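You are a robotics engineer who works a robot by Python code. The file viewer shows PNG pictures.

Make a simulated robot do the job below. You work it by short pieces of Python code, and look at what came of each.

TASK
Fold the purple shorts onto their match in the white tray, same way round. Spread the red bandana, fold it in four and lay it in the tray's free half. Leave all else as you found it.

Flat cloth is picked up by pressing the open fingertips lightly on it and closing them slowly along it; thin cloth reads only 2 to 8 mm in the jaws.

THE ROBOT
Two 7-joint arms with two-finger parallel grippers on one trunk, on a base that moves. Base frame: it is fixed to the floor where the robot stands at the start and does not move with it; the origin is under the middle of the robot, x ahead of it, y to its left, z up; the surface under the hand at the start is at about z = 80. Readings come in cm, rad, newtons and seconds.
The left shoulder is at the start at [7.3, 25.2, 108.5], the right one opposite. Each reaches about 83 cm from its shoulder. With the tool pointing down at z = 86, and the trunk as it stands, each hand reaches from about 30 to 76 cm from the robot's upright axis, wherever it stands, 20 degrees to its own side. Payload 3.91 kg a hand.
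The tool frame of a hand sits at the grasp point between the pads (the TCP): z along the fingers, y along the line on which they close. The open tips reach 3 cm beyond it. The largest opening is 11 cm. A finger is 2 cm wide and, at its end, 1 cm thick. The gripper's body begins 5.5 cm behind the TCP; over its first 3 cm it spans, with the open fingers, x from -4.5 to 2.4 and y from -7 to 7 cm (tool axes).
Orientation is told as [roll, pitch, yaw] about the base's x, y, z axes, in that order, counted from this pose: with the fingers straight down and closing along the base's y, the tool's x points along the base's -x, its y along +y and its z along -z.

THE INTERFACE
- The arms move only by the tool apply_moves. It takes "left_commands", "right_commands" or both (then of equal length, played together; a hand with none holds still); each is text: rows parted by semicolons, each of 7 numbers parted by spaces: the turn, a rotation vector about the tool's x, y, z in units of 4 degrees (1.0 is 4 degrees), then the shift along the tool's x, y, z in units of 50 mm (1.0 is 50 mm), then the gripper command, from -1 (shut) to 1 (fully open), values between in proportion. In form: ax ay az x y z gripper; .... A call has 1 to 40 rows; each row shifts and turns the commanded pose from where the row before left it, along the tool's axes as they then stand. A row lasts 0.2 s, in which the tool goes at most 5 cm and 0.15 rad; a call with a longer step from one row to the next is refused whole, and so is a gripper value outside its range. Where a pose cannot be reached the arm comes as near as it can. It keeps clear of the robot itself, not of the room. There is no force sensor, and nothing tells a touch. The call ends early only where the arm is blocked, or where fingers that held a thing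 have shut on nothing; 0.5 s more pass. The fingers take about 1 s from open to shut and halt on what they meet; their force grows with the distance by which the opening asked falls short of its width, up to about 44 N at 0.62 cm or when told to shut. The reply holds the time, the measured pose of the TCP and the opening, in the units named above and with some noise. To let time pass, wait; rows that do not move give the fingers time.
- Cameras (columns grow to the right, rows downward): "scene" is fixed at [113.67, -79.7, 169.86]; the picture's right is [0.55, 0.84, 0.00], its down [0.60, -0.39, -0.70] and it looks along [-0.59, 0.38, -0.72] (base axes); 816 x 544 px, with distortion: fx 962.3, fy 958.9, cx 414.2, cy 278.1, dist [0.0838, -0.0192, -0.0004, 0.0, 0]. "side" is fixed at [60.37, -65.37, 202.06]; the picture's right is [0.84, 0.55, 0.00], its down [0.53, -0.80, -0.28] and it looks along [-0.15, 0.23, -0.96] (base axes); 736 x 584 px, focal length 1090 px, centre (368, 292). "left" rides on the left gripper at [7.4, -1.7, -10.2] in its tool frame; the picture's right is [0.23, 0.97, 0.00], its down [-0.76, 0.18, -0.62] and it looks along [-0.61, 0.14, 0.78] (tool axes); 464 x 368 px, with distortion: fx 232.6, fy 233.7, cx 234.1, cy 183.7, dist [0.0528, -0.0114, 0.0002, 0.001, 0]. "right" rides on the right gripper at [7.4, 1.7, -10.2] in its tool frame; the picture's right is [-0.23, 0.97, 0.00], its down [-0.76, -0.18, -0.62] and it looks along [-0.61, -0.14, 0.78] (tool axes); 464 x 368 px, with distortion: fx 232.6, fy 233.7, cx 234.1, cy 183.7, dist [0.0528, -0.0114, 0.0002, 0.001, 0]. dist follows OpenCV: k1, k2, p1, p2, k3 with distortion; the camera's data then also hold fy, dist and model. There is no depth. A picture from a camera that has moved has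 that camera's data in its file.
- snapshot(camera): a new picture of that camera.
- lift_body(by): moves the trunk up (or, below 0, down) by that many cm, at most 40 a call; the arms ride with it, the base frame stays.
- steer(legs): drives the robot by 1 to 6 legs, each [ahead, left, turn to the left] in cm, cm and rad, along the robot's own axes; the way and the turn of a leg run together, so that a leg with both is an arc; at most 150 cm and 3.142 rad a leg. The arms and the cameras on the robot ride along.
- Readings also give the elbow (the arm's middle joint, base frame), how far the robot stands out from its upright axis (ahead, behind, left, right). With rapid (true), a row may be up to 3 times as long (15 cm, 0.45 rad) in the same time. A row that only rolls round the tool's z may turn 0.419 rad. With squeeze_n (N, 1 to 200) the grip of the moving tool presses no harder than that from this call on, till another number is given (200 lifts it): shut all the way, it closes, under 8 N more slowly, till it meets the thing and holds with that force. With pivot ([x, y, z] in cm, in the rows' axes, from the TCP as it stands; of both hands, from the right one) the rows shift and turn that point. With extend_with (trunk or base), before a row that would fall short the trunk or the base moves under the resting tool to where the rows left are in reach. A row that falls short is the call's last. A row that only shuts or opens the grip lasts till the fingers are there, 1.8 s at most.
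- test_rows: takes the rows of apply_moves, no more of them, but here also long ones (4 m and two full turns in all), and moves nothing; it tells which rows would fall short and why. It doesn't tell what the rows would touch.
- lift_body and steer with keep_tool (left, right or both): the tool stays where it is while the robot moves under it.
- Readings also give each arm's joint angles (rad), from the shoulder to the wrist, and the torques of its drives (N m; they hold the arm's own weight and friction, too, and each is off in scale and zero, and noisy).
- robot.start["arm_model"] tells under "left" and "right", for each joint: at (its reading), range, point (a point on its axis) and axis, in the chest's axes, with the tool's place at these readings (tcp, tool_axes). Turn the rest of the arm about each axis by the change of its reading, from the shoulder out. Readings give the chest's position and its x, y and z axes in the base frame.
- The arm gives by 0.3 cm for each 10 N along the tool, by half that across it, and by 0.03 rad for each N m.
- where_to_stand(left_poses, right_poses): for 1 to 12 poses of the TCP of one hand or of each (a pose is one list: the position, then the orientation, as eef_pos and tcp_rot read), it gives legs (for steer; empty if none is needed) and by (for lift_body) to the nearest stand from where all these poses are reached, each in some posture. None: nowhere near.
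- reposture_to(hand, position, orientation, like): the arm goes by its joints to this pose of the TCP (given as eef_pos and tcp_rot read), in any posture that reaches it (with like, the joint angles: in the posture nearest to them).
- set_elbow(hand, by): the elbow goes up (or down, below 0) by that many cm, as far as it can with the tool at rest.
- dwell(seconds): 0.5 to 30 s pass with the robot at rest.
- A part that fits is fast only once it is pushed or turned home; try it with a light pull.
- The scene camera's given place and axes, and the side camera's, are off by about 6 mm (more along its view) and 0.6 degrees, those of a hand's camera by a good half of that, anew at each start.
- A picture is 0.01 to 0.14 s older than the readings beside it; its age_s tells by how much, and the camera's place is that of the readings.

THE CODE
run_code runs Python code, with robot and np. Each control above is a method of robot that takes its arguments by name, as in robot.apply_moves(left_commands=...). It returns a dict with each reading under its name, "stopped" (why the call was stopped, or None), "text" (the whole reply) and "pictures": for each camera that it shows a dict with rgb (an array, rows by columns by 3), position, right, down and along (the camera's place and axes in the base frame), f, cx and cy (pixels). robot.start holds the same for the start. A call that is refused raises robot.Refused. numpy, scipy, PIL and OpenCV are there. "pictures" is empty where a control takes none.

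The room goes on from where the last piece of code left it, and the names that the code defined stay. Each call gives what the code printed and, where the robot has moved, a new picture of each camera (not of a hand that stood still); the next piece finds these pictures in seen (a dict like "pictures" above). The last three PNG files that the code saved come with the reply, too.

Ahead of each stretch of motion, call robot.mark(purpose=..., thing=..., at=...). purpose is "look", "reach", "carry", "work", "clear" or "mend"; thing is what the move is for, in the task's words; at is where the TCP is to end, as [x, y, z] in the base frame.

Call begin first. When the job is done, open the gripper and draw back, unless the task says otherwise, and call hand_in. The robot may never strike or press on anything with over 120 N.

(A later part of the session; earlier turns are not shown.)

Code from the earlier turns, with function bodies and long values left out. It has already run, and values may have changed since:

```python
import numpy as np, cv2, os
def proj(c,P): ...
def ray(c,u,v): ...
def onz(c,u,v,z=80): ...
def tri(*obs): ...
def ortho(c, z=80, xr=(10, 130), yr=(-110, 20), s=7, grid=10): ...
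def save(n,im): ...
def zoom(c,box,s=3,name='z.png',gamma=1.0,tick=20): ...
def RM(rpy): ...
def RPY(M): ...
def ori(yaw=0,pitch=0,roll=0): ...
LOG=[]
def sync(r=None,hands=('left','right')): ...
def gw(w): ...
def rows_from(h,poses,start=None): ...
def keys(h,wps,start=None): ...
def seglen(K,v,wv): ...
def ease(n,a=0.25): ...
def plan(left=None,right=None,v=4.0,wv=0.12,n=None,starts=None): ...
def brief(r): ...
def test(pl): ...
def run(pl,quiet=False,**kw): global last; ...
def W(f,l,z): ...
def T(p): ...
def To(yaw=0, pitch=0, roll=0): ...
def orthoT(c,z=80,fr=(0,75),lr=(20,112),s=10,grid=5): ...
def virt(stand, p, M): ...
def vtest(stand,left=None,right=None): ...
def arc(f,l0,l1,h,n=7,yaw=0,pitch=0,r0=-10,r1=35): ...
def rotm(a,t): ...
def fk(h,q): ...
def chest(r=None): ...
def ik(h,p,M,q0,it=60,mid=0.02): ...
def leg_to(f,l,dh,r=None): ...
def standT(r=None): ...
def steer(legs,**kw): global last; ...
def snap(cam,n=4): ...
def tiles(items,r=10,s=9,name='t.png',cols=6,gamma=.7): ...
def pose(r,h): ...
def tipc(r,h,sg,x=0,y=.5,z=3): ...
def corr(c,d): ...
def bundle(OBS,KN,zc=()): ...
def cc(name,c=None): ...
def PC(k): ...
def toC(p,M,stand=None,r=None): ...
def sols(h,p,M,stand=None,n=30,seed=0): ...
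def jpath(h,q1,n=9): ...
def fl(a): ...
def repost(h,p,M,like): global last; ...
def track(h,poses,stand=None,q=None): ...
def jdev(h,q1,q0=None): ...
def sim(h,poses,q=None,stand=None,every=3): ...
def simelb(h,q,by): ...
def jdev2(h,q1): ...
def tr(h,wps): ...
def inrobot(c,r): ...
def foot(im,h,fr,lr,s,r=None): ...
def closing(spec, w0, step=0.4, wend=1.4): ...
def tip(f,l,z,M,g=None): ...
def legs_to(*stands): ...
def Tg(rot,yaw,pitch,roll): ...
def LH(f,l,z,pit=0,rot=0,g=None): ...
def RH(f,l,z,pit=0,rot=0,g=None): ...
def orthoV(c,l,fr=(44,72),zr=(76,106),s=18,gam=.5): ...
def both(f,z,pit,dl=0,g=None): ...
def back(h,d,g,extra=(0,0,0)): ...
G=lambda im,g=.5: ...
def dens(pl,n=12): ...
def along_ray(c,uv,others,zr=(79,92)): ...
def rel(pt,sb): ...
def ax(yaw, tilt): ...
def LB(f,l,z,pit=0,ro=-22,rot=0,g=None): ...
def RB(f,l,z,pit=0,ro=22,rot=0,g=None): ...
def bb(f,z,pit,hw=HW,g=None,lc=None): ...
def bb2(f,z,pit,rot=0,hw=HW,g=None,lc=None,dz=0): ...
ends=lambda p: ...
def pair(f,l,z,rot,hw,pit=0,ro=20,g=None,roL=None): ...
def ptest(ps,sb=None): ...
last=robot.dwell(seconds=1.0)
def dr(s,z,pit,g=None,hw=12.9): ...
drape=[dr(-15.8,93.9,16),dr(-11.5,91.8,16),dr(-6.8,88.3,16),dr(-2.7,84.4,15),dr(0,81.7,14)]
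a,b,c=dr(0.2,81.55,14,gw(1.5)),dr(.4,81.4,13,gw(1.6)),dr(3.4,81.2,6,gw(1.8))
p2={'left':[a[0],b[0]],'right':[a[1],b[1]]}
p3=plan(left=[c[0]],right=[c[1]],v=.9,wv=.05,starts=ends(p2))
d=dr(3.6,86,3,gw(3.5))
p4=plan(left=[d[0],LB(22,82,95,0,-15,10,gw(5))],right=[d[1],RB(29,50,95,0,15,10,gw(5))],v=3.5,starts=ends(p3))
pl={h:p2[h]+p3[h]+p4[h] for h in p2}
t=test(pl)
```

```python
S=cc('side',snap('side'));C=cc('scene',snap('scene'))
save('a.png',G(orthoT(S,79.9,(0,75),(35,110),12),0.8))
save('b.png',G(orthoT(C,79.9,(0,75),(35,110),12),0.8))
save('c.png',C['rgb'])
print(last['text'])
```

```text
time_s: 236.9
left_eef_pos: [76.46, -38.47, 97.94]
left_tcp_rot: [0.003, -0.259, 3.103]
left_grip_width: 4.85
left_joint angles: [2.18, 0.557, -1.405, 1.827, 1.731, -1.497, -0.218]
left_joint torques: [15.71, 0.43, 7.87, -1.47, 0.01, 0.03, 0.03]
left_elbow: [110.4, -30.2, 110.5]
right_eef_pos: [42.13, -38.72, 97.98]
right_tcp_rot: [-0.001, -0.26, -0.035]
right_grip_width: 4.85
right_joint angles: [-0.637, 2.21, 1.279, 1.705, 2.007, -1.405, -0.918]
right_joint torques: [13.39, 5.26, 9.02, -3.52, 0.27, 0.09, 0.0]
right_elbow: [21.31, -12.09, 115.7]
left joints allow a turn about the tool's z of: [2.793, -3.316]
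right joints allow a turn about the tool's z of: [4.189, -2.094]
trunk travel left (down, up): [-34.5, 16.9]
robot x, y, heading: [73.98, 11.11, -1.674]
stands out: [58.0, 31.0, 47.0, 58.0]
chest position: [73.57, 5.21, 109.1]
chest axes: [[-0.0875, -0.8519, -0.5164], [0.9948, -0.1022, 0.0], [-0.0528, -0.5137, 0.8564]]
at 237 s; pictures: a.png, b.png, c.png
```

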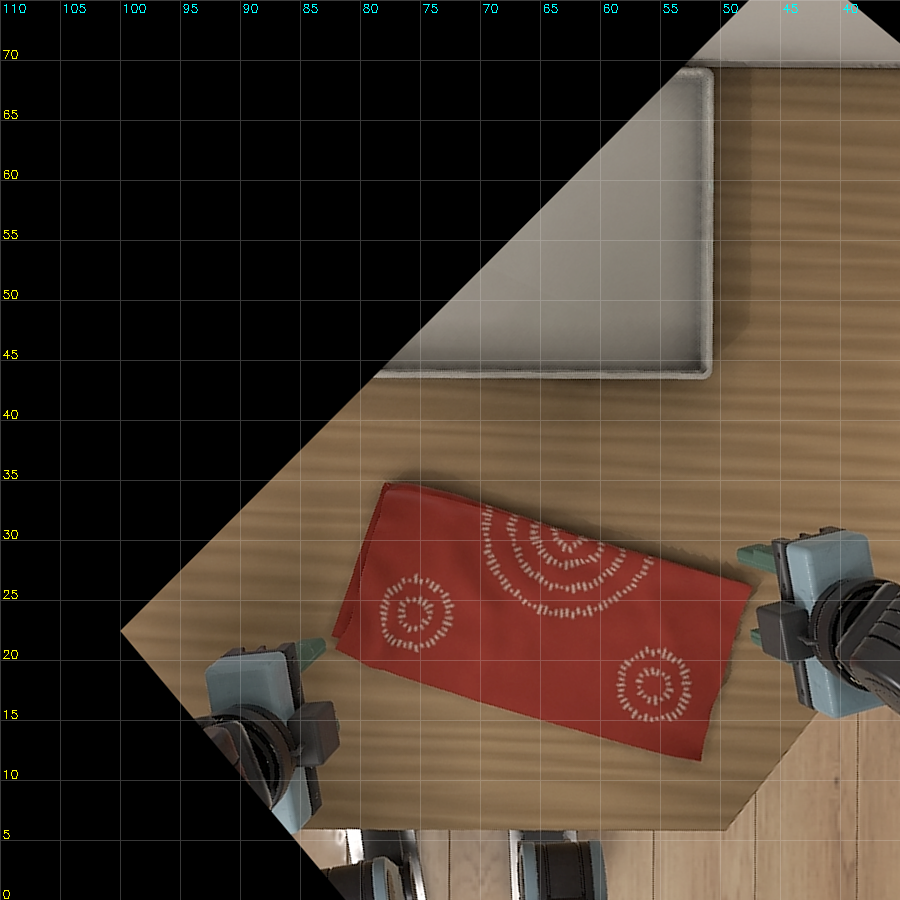

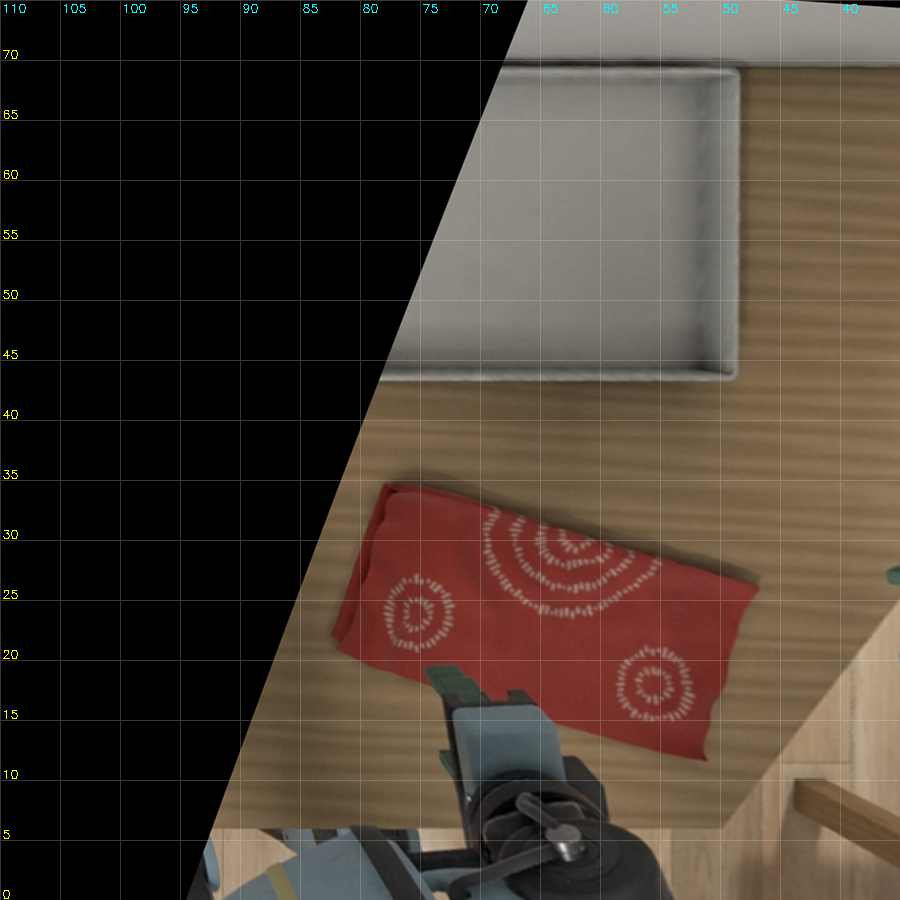

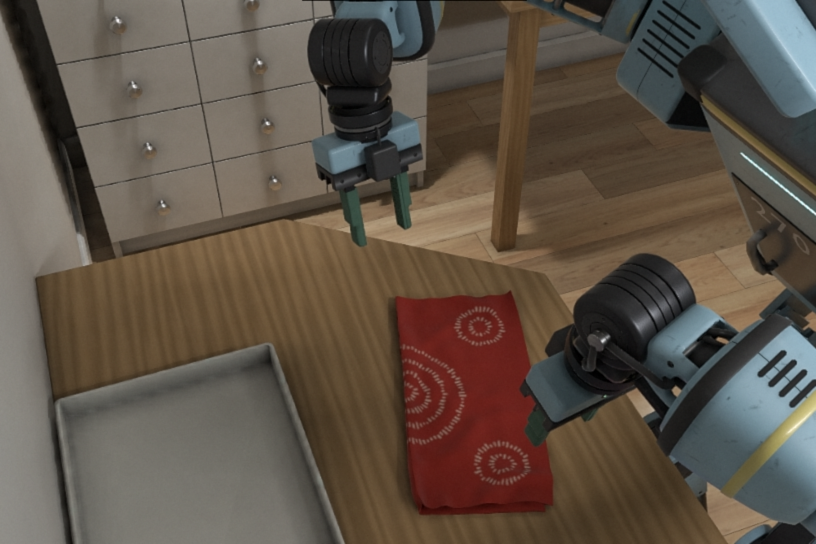

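```python
sb=(-26,70,12)
ps=[pair(24.5,65.4,94,37,12,ro=17),pair(23.4,64.8,91,74,7.5),pair(23.4,64.8,83,74,5.2),pair(23.4,64.8,80,74,5.2),pair(23.4,64.8,90,74,5.2),pair(23.4,64.8,99,74,5.2)]
print(ptest(ps,sb))
track('right',[p[1][:2] for p in ps],sb);track('left',[p[0][:2] for p in ps],sb)
print('now')
print(ptest(ps))
track('right',[p[1][:2] for p in ps]);track('left',[p[0][:2] for p in ps])
# history of grip widths after closing
for r in LOG[-40:]:
    print(r['time_s'],r['left_grip_width'],r['right_grip_width'],T(tipc(r,'left',0)).round(1),T(tipc(r,'right',0)).round(1))
```

```text
every row is in reach
   [32.2 55.1 96.9] [-0.58  2.3   1.12  1.57  2.16 -1.41 -1.4 ] err 0.00
   [31.6 62.4 93.8] [-0.77  2.53  1.26  1.39  2.14 -1.57 -1.92] err 1.74
   [29.4 63.1 85.8] [-0.87  2.53  1.19  1.49  2.08 -1.39 -1.89] err 1.06
   [29.4 63.1 82.8] [-0.92  2.53  1.18  1.47  2.04 -1.35 -1.9 ] err 1.73
   [29.4 63.1 92.8] [-0.75  2.53  1.23  1.5   2.15 -1.5  -1.87] err 0.34
   [ 29.4  63.1 101.8] [-0.64  2.53  1.31  1.43  2.23 -1.68 -1.84] err 1.40
   [16.8 75.7 96.9] [ 2.21  0.3  -1.45  1.94  1.56 -1.42  0.52] err 0.00
   [15.2 67.2 93.8] [ 2.26 -0.02 -1.58  1.87  1.36 -1.46  1.42] err 0.00
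   [17.4 66.5 85.8] [ 2.05 -0.04 -1.65  1.77  1.15 -1.43  1.37] err 0.00
   [17.4 66.5 82.8] [ 1.97 -0.04 -1.67  1.76  1.07 -1.43  1.36] err 0.00
   [17.4 66.5 92.8] [ 2.22 -0.04 -1.58  1.78  1.33 -1.45  1.35] err 0.00
   [ 17.4  66.5 101.8] [ 2.39 -0.04 -1.47  1.72  1.53 -1.51  1.29] err 0.00
now
right hand would fall short: row 2, 3, 4, 5, 6 (row 2: joint 2 at its end (1 is at the shoulder); short by 4.3 cm and 0.349 rad; another posture of the arm reaches the last pose; with extend_with the robot looks for a place from which the rows are in reach)
   [32.2 55.1 96.9] [-0.68  2.47  1.23  1.43  2.15 -1.45 -1.44] err 0.00
   [31.6 62.4 93.8] [-0.88  2.53  1.43  1.26  2.05 -1.66 -1.94] err 13.49
   [29.4 63.1 85.8] [-1.    2.53  1.38  1.37  1.97 -1.51 -1.9 ] err 11.84
   [29.4 63.1 82.8] [-1.05  2.53  1.38  1.35  1.93 -1.48 -1.91] err 12.55
   [29.4 63.1 92.8] [-0.88  2.53  1.41  1.37  2.05 -1.61 -1.87] err 11.25
   [ 29.4  63.1 101.8] [-0.74  2.53  1.45  1.31  2.15 -1.75 -1.86] err 12.65
   [16.8 75.7 96.9] [ 2.21  0.42 -1.45  2.03  1.55 -1.43  0.59] err 0.00
   [15.2 67.2 93.8] [ 2.27  0.09 -1.59  1.95  1.36 -1.48  1.5 ] err 0.00
   [17.4 66.5 85.8] [ 2.07  0.07 -1.66  1.86  1.15 -1.44  1.45] err 0.00
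   [17.4 66.5 82.8] [ 1.99  0.07 -1.68  1.85  1.07 -1.44  1.44] err 0.00
   [17.4 66.5 92.8] [ 2.23  0.07 -1.6   1.87  1.33 -1.47  1.43] err 0.00
   [ 17.4  66.5 101.8] [ 2.4   0.08 -1.49  1.81  1.53 -1.53  1.36] err 0.00
67.1 0.32 0.78 [13.6 77.5 96.6] [38.9 75.9 86.3]
71.0 0.32 0.78 [13.5 77.6 96.6] [38.8 76.1 86.2]
74.4 0.32 0.78 [12.9 63.8 82.2] [39.1 73.1 82.1]
77.9 6.02 5.97 [13.  63.9 94.9] [34.1 63.9 95. ]
80.7 6.02 5.97 [22.5 70.2 94.9] [40.4 59.1 95. ]
85.8 6.61 6.57 [22.6 76.4 83.4] [23.3 64.7 83.7]
87.6 6.61 6.57 [22.7 76.5 80.3] [23.3 64.8 80.6]
94.3 0.95 0.99 [22.7 76.4 80.3] [23.3 65.  80.6]
98.0 0.84 0.89 [ 29.   79.  103.9] [ 29.   67.5 104.3]
111.5 0.82 0.89 [ 34.5  92.1 103.9] [ 36.2  80.6 104.2]
115.9 0.72 0.87 [ 58.   96.3 101.1] [ 58.   84.8 101.3]
121.9 0.72 0.87 [55.4 96.3 90.2] [55.4 84.8 90.3]
124.1 0.72 0.87 [48.3 96.3 83.7] [48.4 84.8 83.7]
125.2 0.72 0.87 [47.4 96.5 84. ] [47.5 85.  84.2]
128.8 5.02 4.98 [40.9 98.  99.1] [40.9 80.  99. ]
132.1 5.02 4.98 [42.6 78.4 99.1] [38.3 61.  99.1]
136.0 5.02 4.08 [42.6 78.4 99.1] [52.4 36.2 82.5]
137.7 5.02 3.97 [42.5 78.5 99.1] [51.9 35.8 80.1]
141.0 5.02 0.29 [42.6 78.5 99.1] [51.9 35.8 80.1]
143.7 5.02 0.27 [42.6 78.4 99.1] [47.9 37.9 88.1]
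147.6 5.02 0.27 [38.6 58.1 99.1] [48.2 38.4 88. ]
150.0 4.43 0.27 [47.2 51.2 86.2] [48.1 38.4 88. ]
151.6 3.82 0.27 [46.6 50.9 83.7] [48.1 38.4 88.1]
155.9 0.23 0.27 [46.7 50.9 83.7] [48.1 38.4 88.1]
159.9 0.23 0.27 [ 35.   71.2 115. ] [ 35.   48.7 115. ]
164.8 0.23 0.27 [ 19.6  81.4 115.1] [ 24.   59.4 115. ]
168.3 0.23 0.27 [ 39.   78.8 111.9] [ 39.   55.2 112. ]
175.2 0.23 0.27 [11.3 78.8 82.9] [11.2 55.2 82.8]
179.1 0.23 0.27 [ 37.1  78.7 113. ] [ 39.   55.3 113. ]
182.3 0.23 0.27 [ 41.7  84.6 112.9] [ 45.8  61.4 112.9]
186.5 0.23 0.27 [ 34.9  79.3 105.6] [ 40.9  56.7 105.6]
193.7 0.23 0.27 [14.2 79.6 82.9] [18.  56.4 82.9]
203.7 4.83 5.07 [17.9 87.  95. ] [17.9 51.  95. ]
206.7 5.0 4.77 [14.8 82.2 80. ] [22.2 55.7 83. ]
210.5 4.58 4.77 [23.9 81.  83. ] [22.2 55.7 83. ]
212.9 4.56 4.48 [23.2 81.  80. ] [22.3 55.8 80.3]
223.7 0.42 0.25 [23.2 81.  80.1] [22.3 55.8 80.3]
227.1 0.25 0.25 [15.9 80.1 95.4] [ 8.8 55.3 95.3]
233.5 0.25 0.25 [32.2 75.4 81.8] [25.2 50.6 81.7]
236.9 4.85 4.85 [21.9 82.  95. ] [29.  50.  95.1]
at 237 s; pictures: scene, side
```

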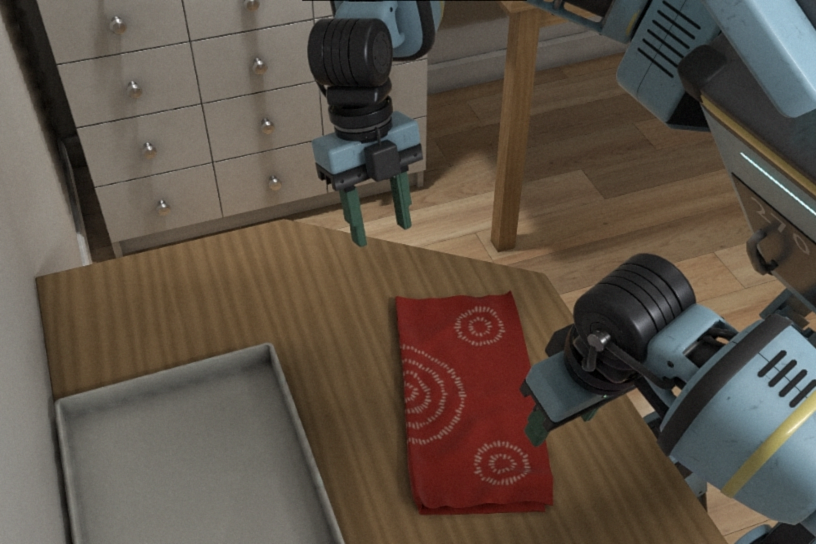

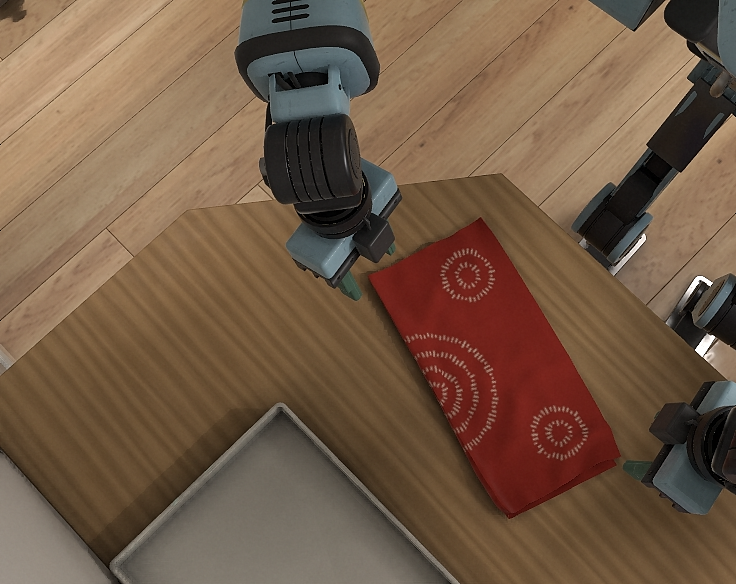

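```python
import io,contextlib
def trk(h,poses,stand):
    q=np.array(last[h+'_joint angles']);es=[];q2=[]
    for p,M in poses:
        q,e,pts=ik(h,*toC(p,M,stand),q);es.append(e);q2.append(q[1])
    return np.round(max(es),2),np.round(max(q2),2),np.round(min(q2),2)
ps=[pair(24.5,65.4,94,37,11,ro=17),pair(23.4,64.8,88,74,6.2),pair(23.4,64.8,83,74,5.2),pair(23.4,64.8,80,74,5.2),pair(23.4,64.8,90,74,5.2),pair(24,64.8,99,65,5.2)]
for sb in [(-26,70,12),(-26,70,15),(-25,70,15),(-24,70,15),(-24,71,15),(-24,70,18),(-23,71,15),(-22,72,15),(-22,72,12),(-21,73,12)]:
    print(sb,trk('right',[p[1][:2] for p in ps],sb),trk('left',[p[0][:2] for p in ps],sb),ptest(ps,sb)[:150])
```

```text
(-26, 70, 12) (np.float64(1.73), np.float64(2.53), np.float64(2.31)) (np.float64(0.0), np.float64(0.27), np.float64(-0.04)) every row is in reach
(-26, 70, 15) (np.float64(0.0), np.float64(2.48), np.float64(2.23)) (np.float64(0.0), np.float64(0.21), np.float64(-0.1)) every row is in reach
(-25, 70, 15) (np.float64(0.0), np.float64(2.47), np.float64(2.21)) (np.float64(0.0), np.float64(0.21), np.float64(-0.1)) every row is in reach
(-24, 70, 15) (np.float64(0.0), np.float64(2.46), np.float64(2.19)) (np.float64(0.0), np.float64(0.22), np.float64(-0.1)) every row is in reach
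(-24, 71, 15) (np.float64(0.0), np.float64(2.43), np.float64(2.17)) (np.float64(0.0), np.float64(0.19), np.float64(-0.13)) every row is in reach
(-24, 70, 18) (np.float64(0.0), np.float64(2.38), np.float64(2.11)) (np.float64(0.0), np.float64(0.16), np.float64(-0.15)) every row is in reach
(-23, 71, 15) (np.float64(0.0), np.float64(2.42), np.float64(2.16)) (np.float64(0.0), np.float64(0.2), np.float64(-0.13)) every row is in reach
(-22, 72, 15) (np.float64(0.0), np.float64(2.39), np.float64(2.12)) (np.float64(0.0), np.float64(0.17), np.float64(-0.16)) every row is in reach
(-22, 72, 12) (np.float64(0.0), np.float64(2.46), np.float64(2.2)) (np.float64(0.0), np.float64(0.23), np.float64(-0.11)) every row is in reach
(-21, 73, 12) (np.float64(0.0), np.float64(2.43), np.float64(2.16)) (np.float64(0.0), np.float64(0.2), np.float64(-0.14)) every row is in reach
at 237 s; pictures: scene, side
```

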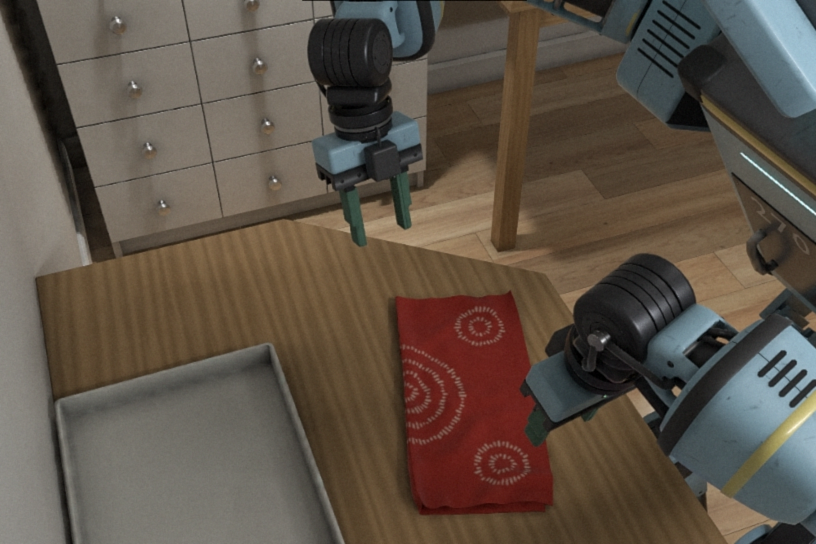

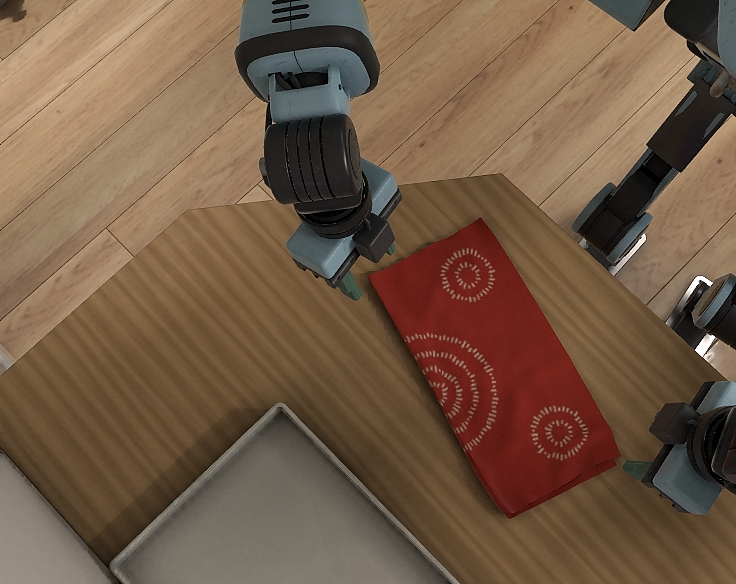

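```python
robot.mark(purpose='reach',thing='red bandana',at=list(map(float,W(23.4,64.8,86))))
r=steer([leg_to(-22,72,13.5)],keep_tool='left')
print(standT(),T(tipc(last,'left',0)).round(1),T(tipc(last,'right',0)).round(1))
g=gw(4.8)
a=pair(24.0,65.2,91,55,8.5,ro=19,g=g);b=pair(23.4,64.8,85.5,74,5.6,g=g);c=pair(23.4,64.8,83,74,5.2,g=g)
pl=plan(left=[a[0],b[0],c[0]],right=[a[1],b[1],c[1]],v=3.0,wv=0.12)
t=test(pl);print(len(pl['left']))
for i in range(0,len(pl['left']),2):
    L=pl['left'][i];Rr=pl['right'][i]
    cl=L[0]+L[1]@np.array([7.4,-1.7,-10.2]);cr=Rr[0]+Rr[1]@np.array([7.4,1.7,-10.2])
    print(T(L[0]).round(1),T(Rr[0]).round(1),'cam dist %.1f'%np.linalg.norm(cl-cr))
```

```text
t 238.8 stopped: None base [74.99, 6.13, -1.544] chest [75.31, 0.72, 109.43]
  left [76.5, -38.43, 97.93] [  0.  -15.  177.9] w 4.85 err [0. 0. 0.] q [2.175, 0.38, -1.408, 1.841, 1.723, -1.475, -0.159] elb [111.11, -31.89, 111.0]
  right [49.87, -47.0, 97.93] [ -0.1 -14.9   5.5] w 4.85 err [0. 0. 0.] q [-0.646, 2.211, 1.274, 1.705, 2.004, -1.398, -0.918] elb [25.8, -23.3, 116.01]
(array([-21.59,  72.08]), np.float64(13.54)) [array([21.68, 82.82, 97.93]), array([35.6 , 58.55, 97.93])]
(array([-21.59,  72.08]), np.float64(13.54)) [21.8 82.1 95. ] [35.4 59.3 95. ]
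every row is in reach
13
[21.1 82.1 97.9] [35.4 58.5 97.9] cam dist 46.9
[19.2 79.3 97.6] [34.6 58.5 97.6] cam dist 45.6
[17.1 75.6 96.5] [33.5 58.8 96.5] cam dist 43.6
[16.2 72.2 94.8] [32.4 59.4 94.8] cam dist 41.2
[16.5 69.  92.5] [31.1 60.7 92.5] cam dist 37.5
[17.  66.7 88.5] [29.8 62.9 88.5] cam dist 34.2
[17.4 66.5 85.8] [29.4 63.1 85.8] cam dist 33.3
at 239 s; pictures: scene, right, side
```

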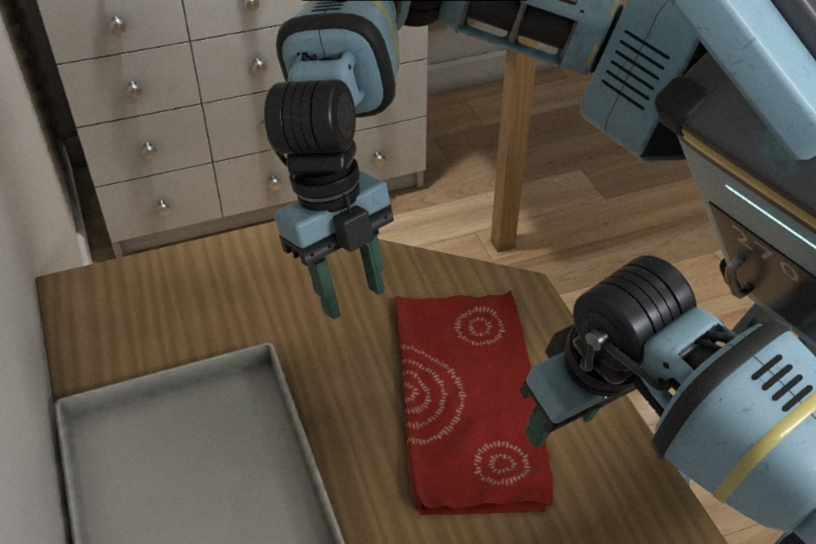

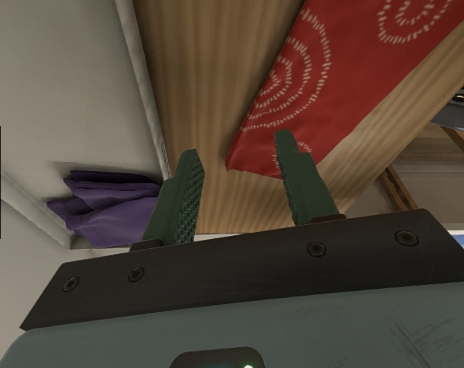

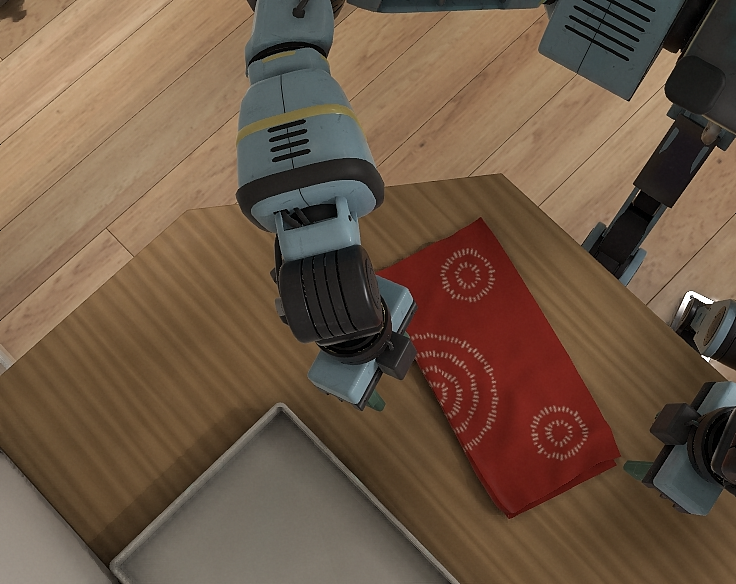

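```python
r=run(pl)
print(T(tipc(last,'left',0)).round(2),T(tipc(last,'right',0)).round(2))
for h in ('left','right'):
    c=cc(h,snap(h))
    im=G(orthoT(c,80.1,(5,42),(44,86),20,grid=2),0.8)
    try: im=foot(im,h,(5,42),(44,86),20)
    except Exception as e: print(e)
    save(h+'_o.png',im)
```

```text
t 241.8 stopped: None base [74.99, 6.12, -1.544] chest [75.33, 0.68, 109.44]
  left [61.49, -30.89, 85.77] [   0.3  -20.2 -118.1] w 4.85 err [ 0.05 -0.03 -0.05] q [2.11, -0.138, -1.716, 1.822, 1.18, -1.4, 1.501] elb [93.98, -33.11, 108.01]
  right [55.61, -41.87, 85.82] [  0.2 -19.8  61.9] w 4.85 err [ 0.01 -0.01  0.  ] q [-0.906, 2.37, 1.255, 1.73, 1.976, -1.389, -1.761] elb [29.8, -28.09, 110.82]
[18.43 66.3  82.95] [28.41 63.37 83.  ]
at 242 s; pictures: scene, right, left, side, left_o.png, right_o.png
```

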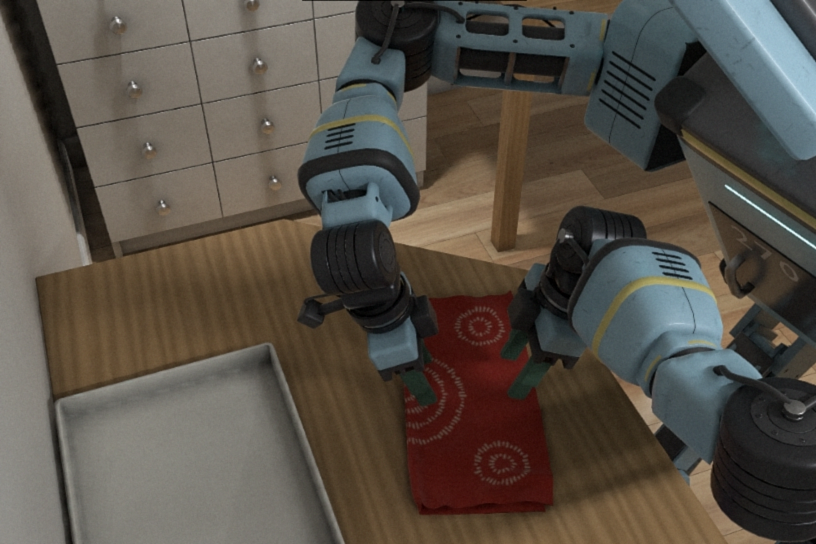

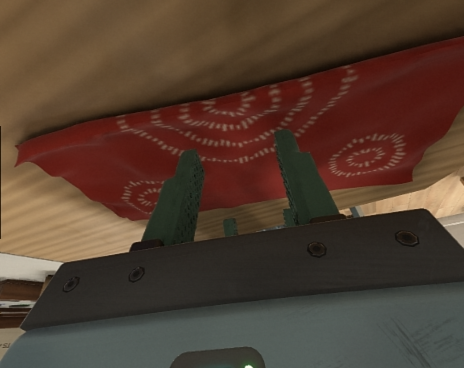

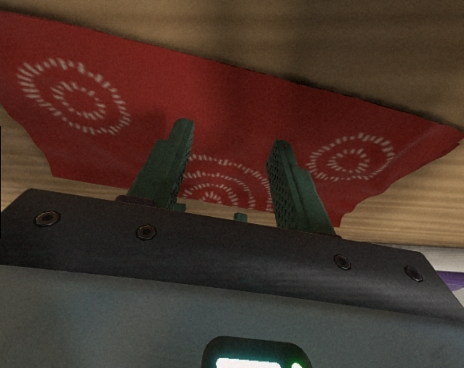

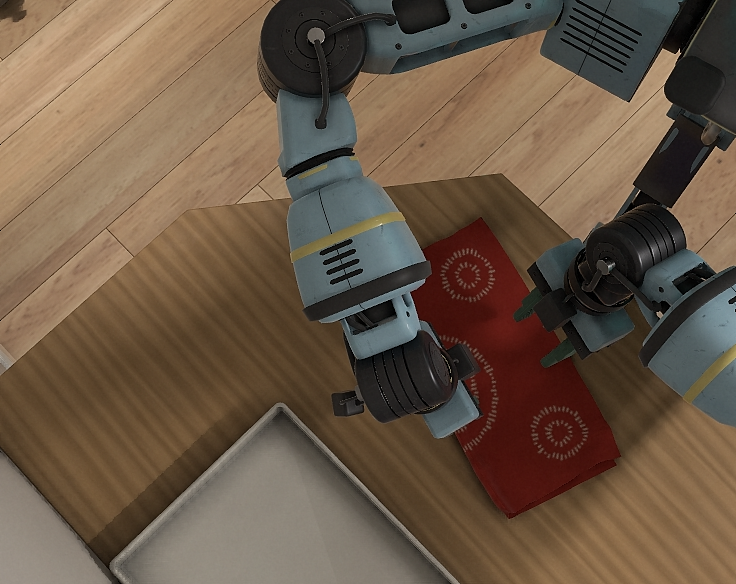

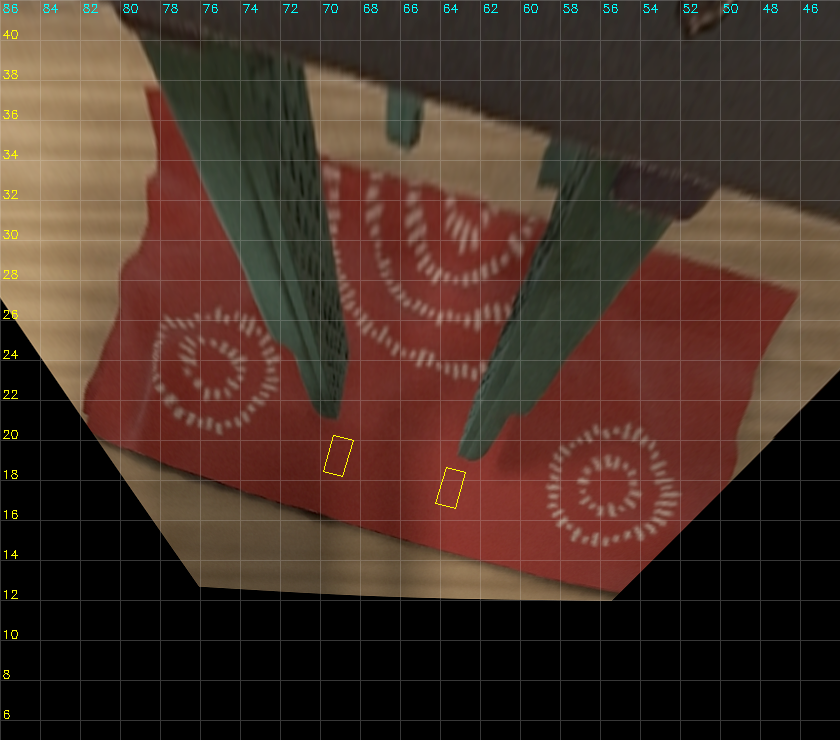

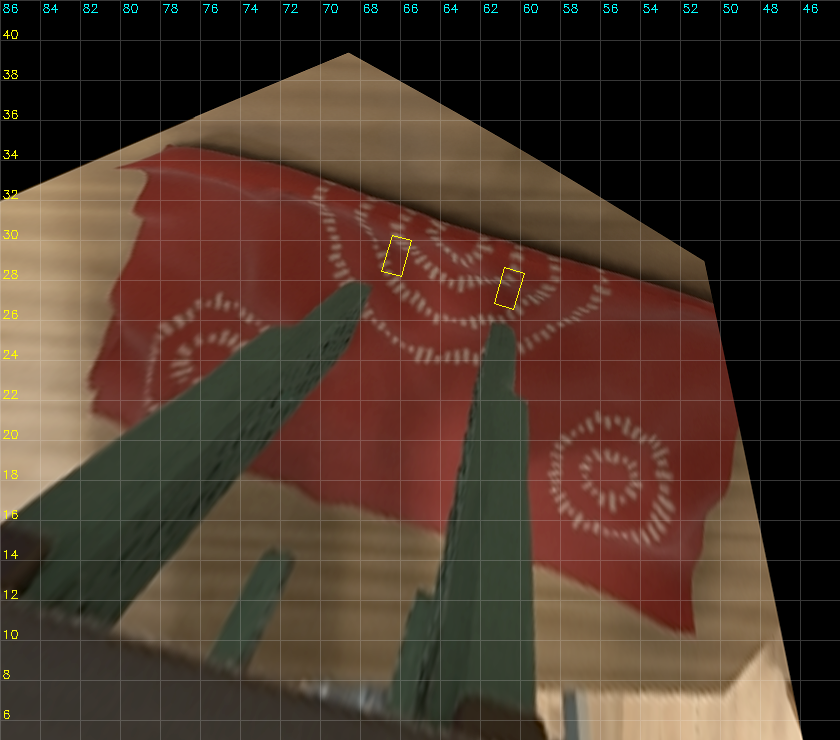

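```python
robot.mark(purpose='reach',thing='red bandana',at=list(map(float,W(23.3,64.8,83))))
g=gw(4.8)
Lw=pair(23.3,64.8,80.0,74,5.2,g=g)[0];Rw=pair(23.3,64.8,80.2,74,5.2,g=g)[1]
pl=plan(left=[Lw],right=[Rw],v=1.0)
r=run(pl)
print(T(tipc(last,'left',0)).round(2),T(tipc(last,'right',0)).round(2))
for h in ('left','right'):
    print(h,[T(tipc(last,h,s,x=1)).round(2) for s in(-1,1)])
```

```text
t 243.1 stopped: None base [74.99, 6.12, -1.544] chest [75.35, 0.74, 109.45]
  left [61.45, -30.8, 83.16] [   0.   -20.3 -118. ] w 4.85 err [-0.01 -0.03  0.34] q [2.061, -0.143, -1.761, 1.808, 1.122, -1.372, 1.511] elb [93.91, -33.01, 106.31]
  right [55.72, -41.78, 83.22] [  0.2 -19.7  61.9] w 4.85 err [ 0.1  -0.02  0.2 ] q [-0.944, 2.382, 1.229, 1.716, 1.946, -1.34, -1.773] elb [30.1, -28.4, 109.7]
[18.35 66.22 80.35] [28.31 63.46 80.4 ]
left [array([16.64, 63.67, 80.  ]), array([18.26, 69.29, 80.  ])]
right [array([30.02, 66.01, 80.05]), array([28.4 , 60.39, 80.07])]
at 243 s; pictures: scene, right, left, side
```

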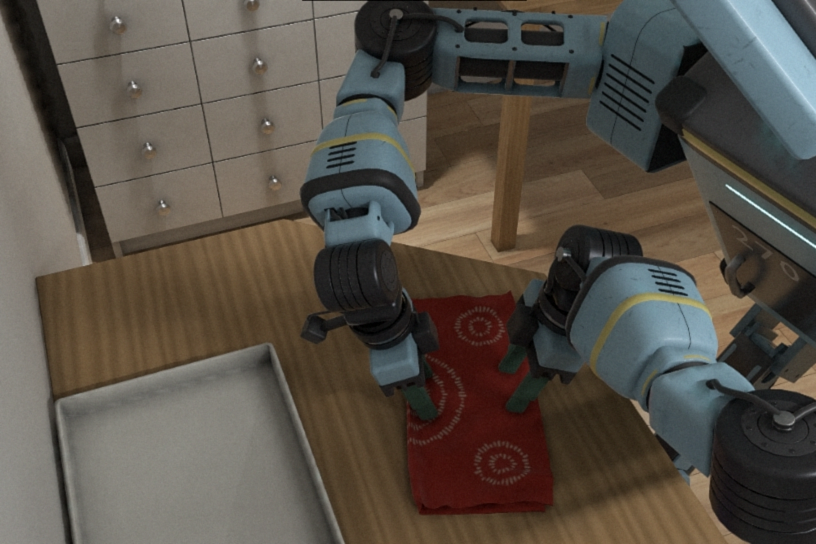

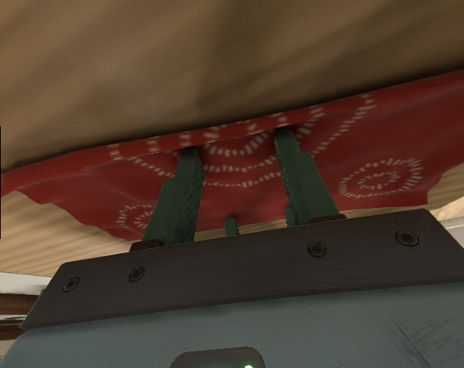

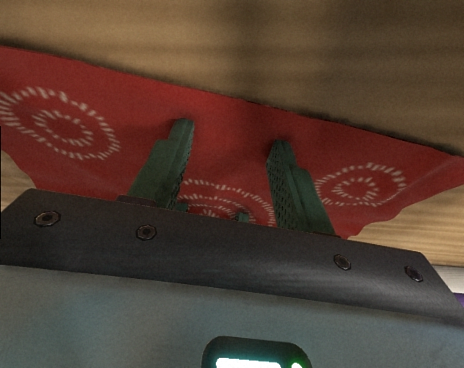

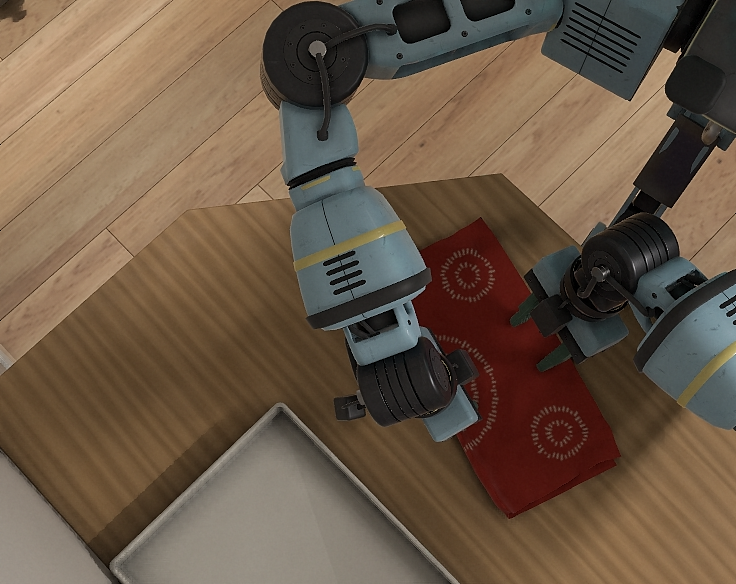

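```python
robot.mark(purpose='work',thing='red bandana',at=list(map(float,W(23.3,64.8,83))))
r=run(closing({'left':((0,0,0.0),(0,0,-.05)),'right':((0,0,-.13),(0,0,-.05))},4.8,0.35,1.3),squeeze_n=15)
print(T(tipc(last,'left',0)).round(2),T(tipc(last,'right',0)).round(2))
for h in ('left','right'):
    c=snap(h);zoom(c,(60,40,420,260),3,h+'_z.png',0.7)
```

```text
t 247.4 stopped: None base [74.99, 6.12, -1.544] chest [75.36, 0.77, 109.45]
  left [61.42, -30.75, 83.17] [-1.000e-01 -2.000e+01 -1.179e+02] w 1.04 err [-0.04  0.02  0.4 ] q [2.058, -0.143, -1.756, 1.805, 1.126, -1.375, 1.508] elb [93.83, -32.98, 106.2]
  right [55.73, -41.76, 83.21] [ -0.1 -20.1  62.1] w 0.34 err [0.11 0.   0.37] q [-0.944, 2.382, 1.227, 1.712, 1.955, -1.339, -1.782] elb [30.1, -28.4, 109.7]
[18.29 66.18 80.35] [28.27 63.48 80.39]
at 247 s; pictures: scene, right, left, side, left_z.png, right_z.png
```

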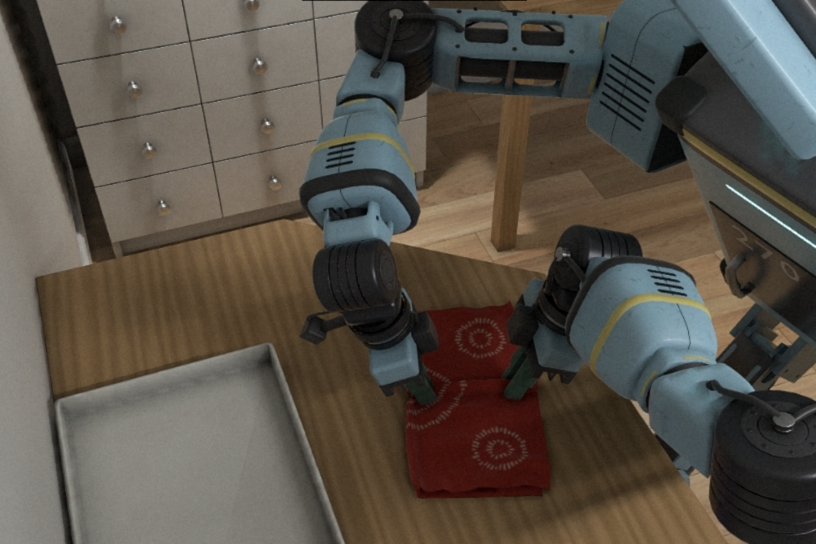

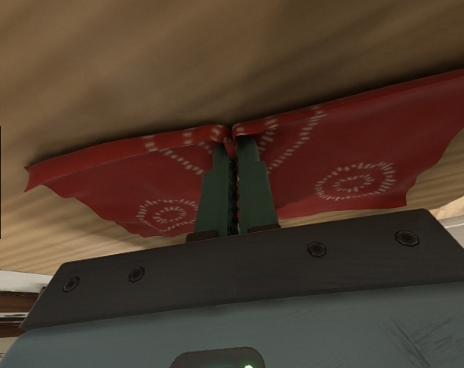

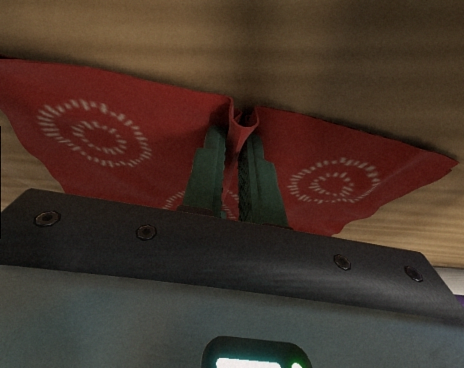

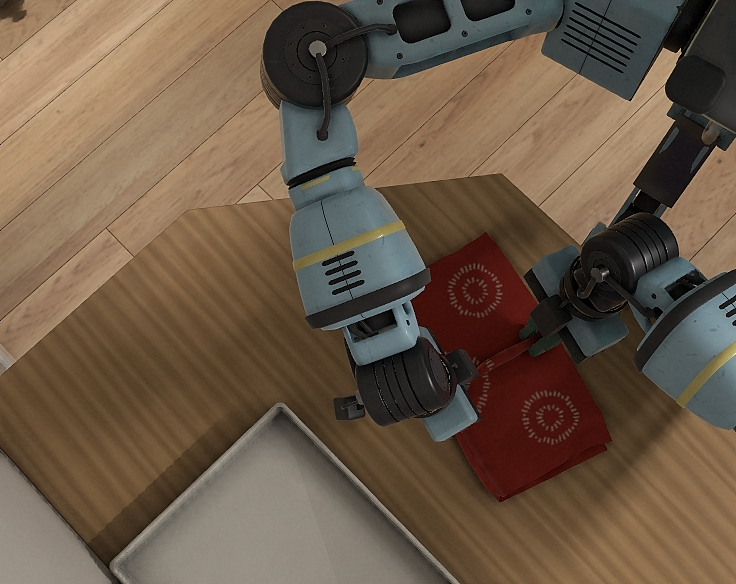

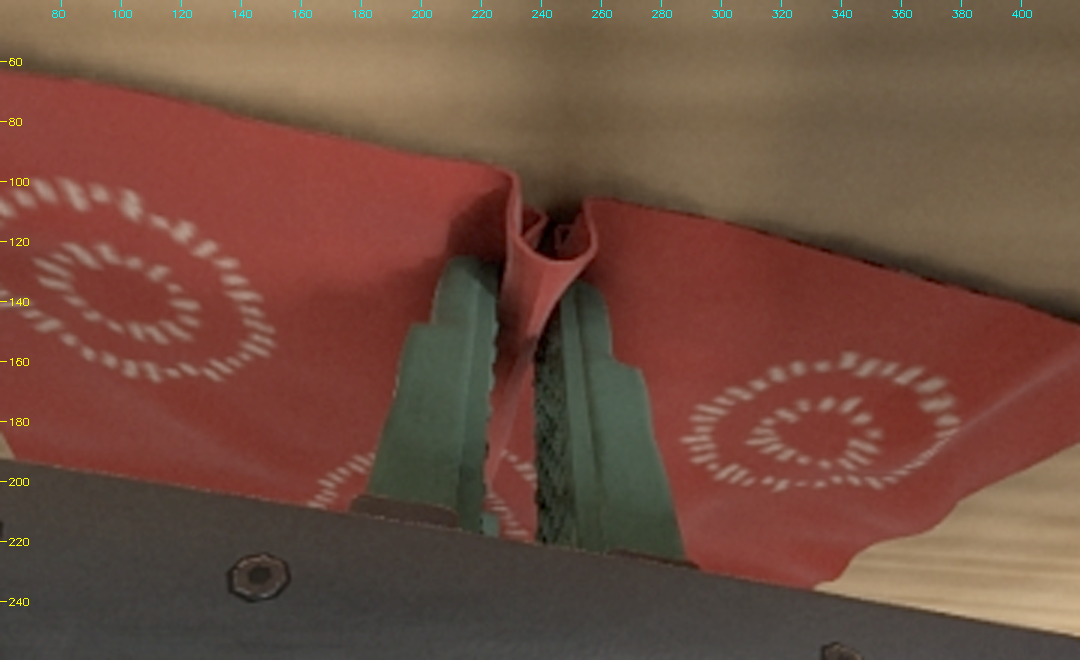

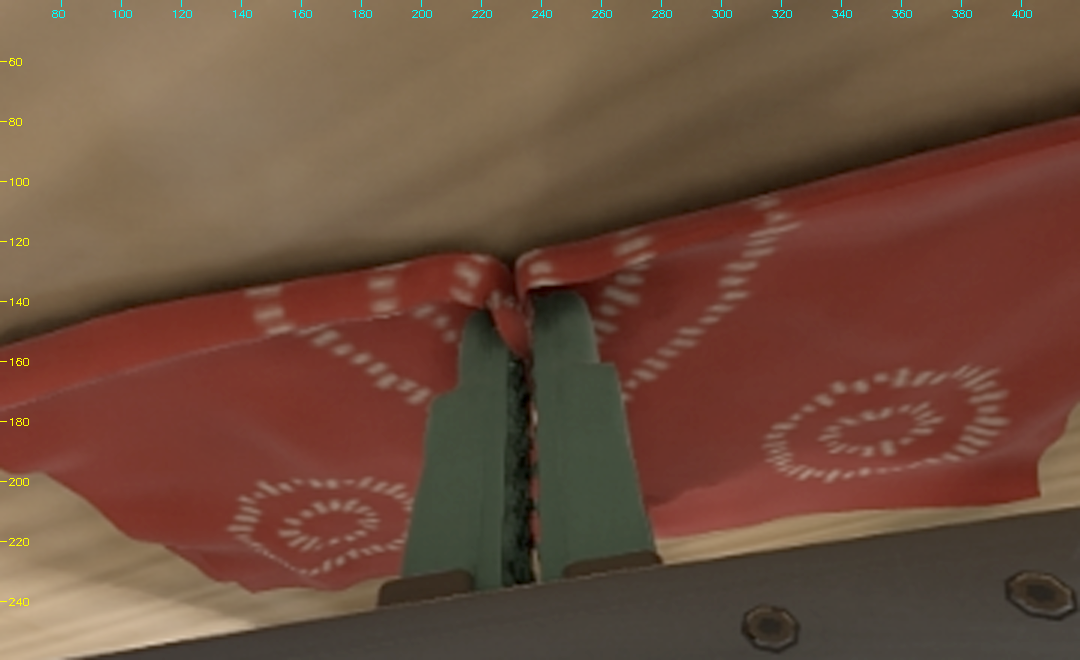

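```python
robot.mark(purpose='work',thing='red bandana',at=list(map(float,W(23.3,64.8,89))))
a=pair(23.3,64.8,81.2,74,5.2,g=-1);b=pair(23.3,64.8,86,74,5.25,g=-1)
pl=plan(left=[a[0],b[0]],right=[a[1],b[1]],v=1.0)
r=run(pl,squeeze_n=20)
print(T(tipc(last,'left',0)).round(2),T(tipc(last,'right',0)).round(2))
for h in ('left','right'):
    c=snap(h);zoom(c,(60,20,420,260),3,h+'_z.png',0.7)
```

```text
t 249.3 stopped: None base [74.99, 6.12, -1.544] chest [75.33, 0.68, 109.46]
  left [61.48, -30.83, 88.86] [-1.000e-01 -2.010e+01 -1.179e+02] w 0.93 err [-0.01 -0.11  0.04] q [2.145, -0.129, -1.648, 1.834, 1.232, -1.443, 1.485] elb [94.22, -33.09, 109.39]
  right [55.62, -41.78, 88.87] [ -0.1 -20.1  62. ] w 0.34 err [0.03 0.02 0.05] q [-0.84, 2.361, 1.257, 1.74, 2.03, -1.428, -1.756] elb [29.62, -27.7, 112.4]
[18.36 66.26 86.04] [28.31 63.38 86.05]
at 250 s; pictures: scene, right, left, side, left_z.png, right_z.png
```

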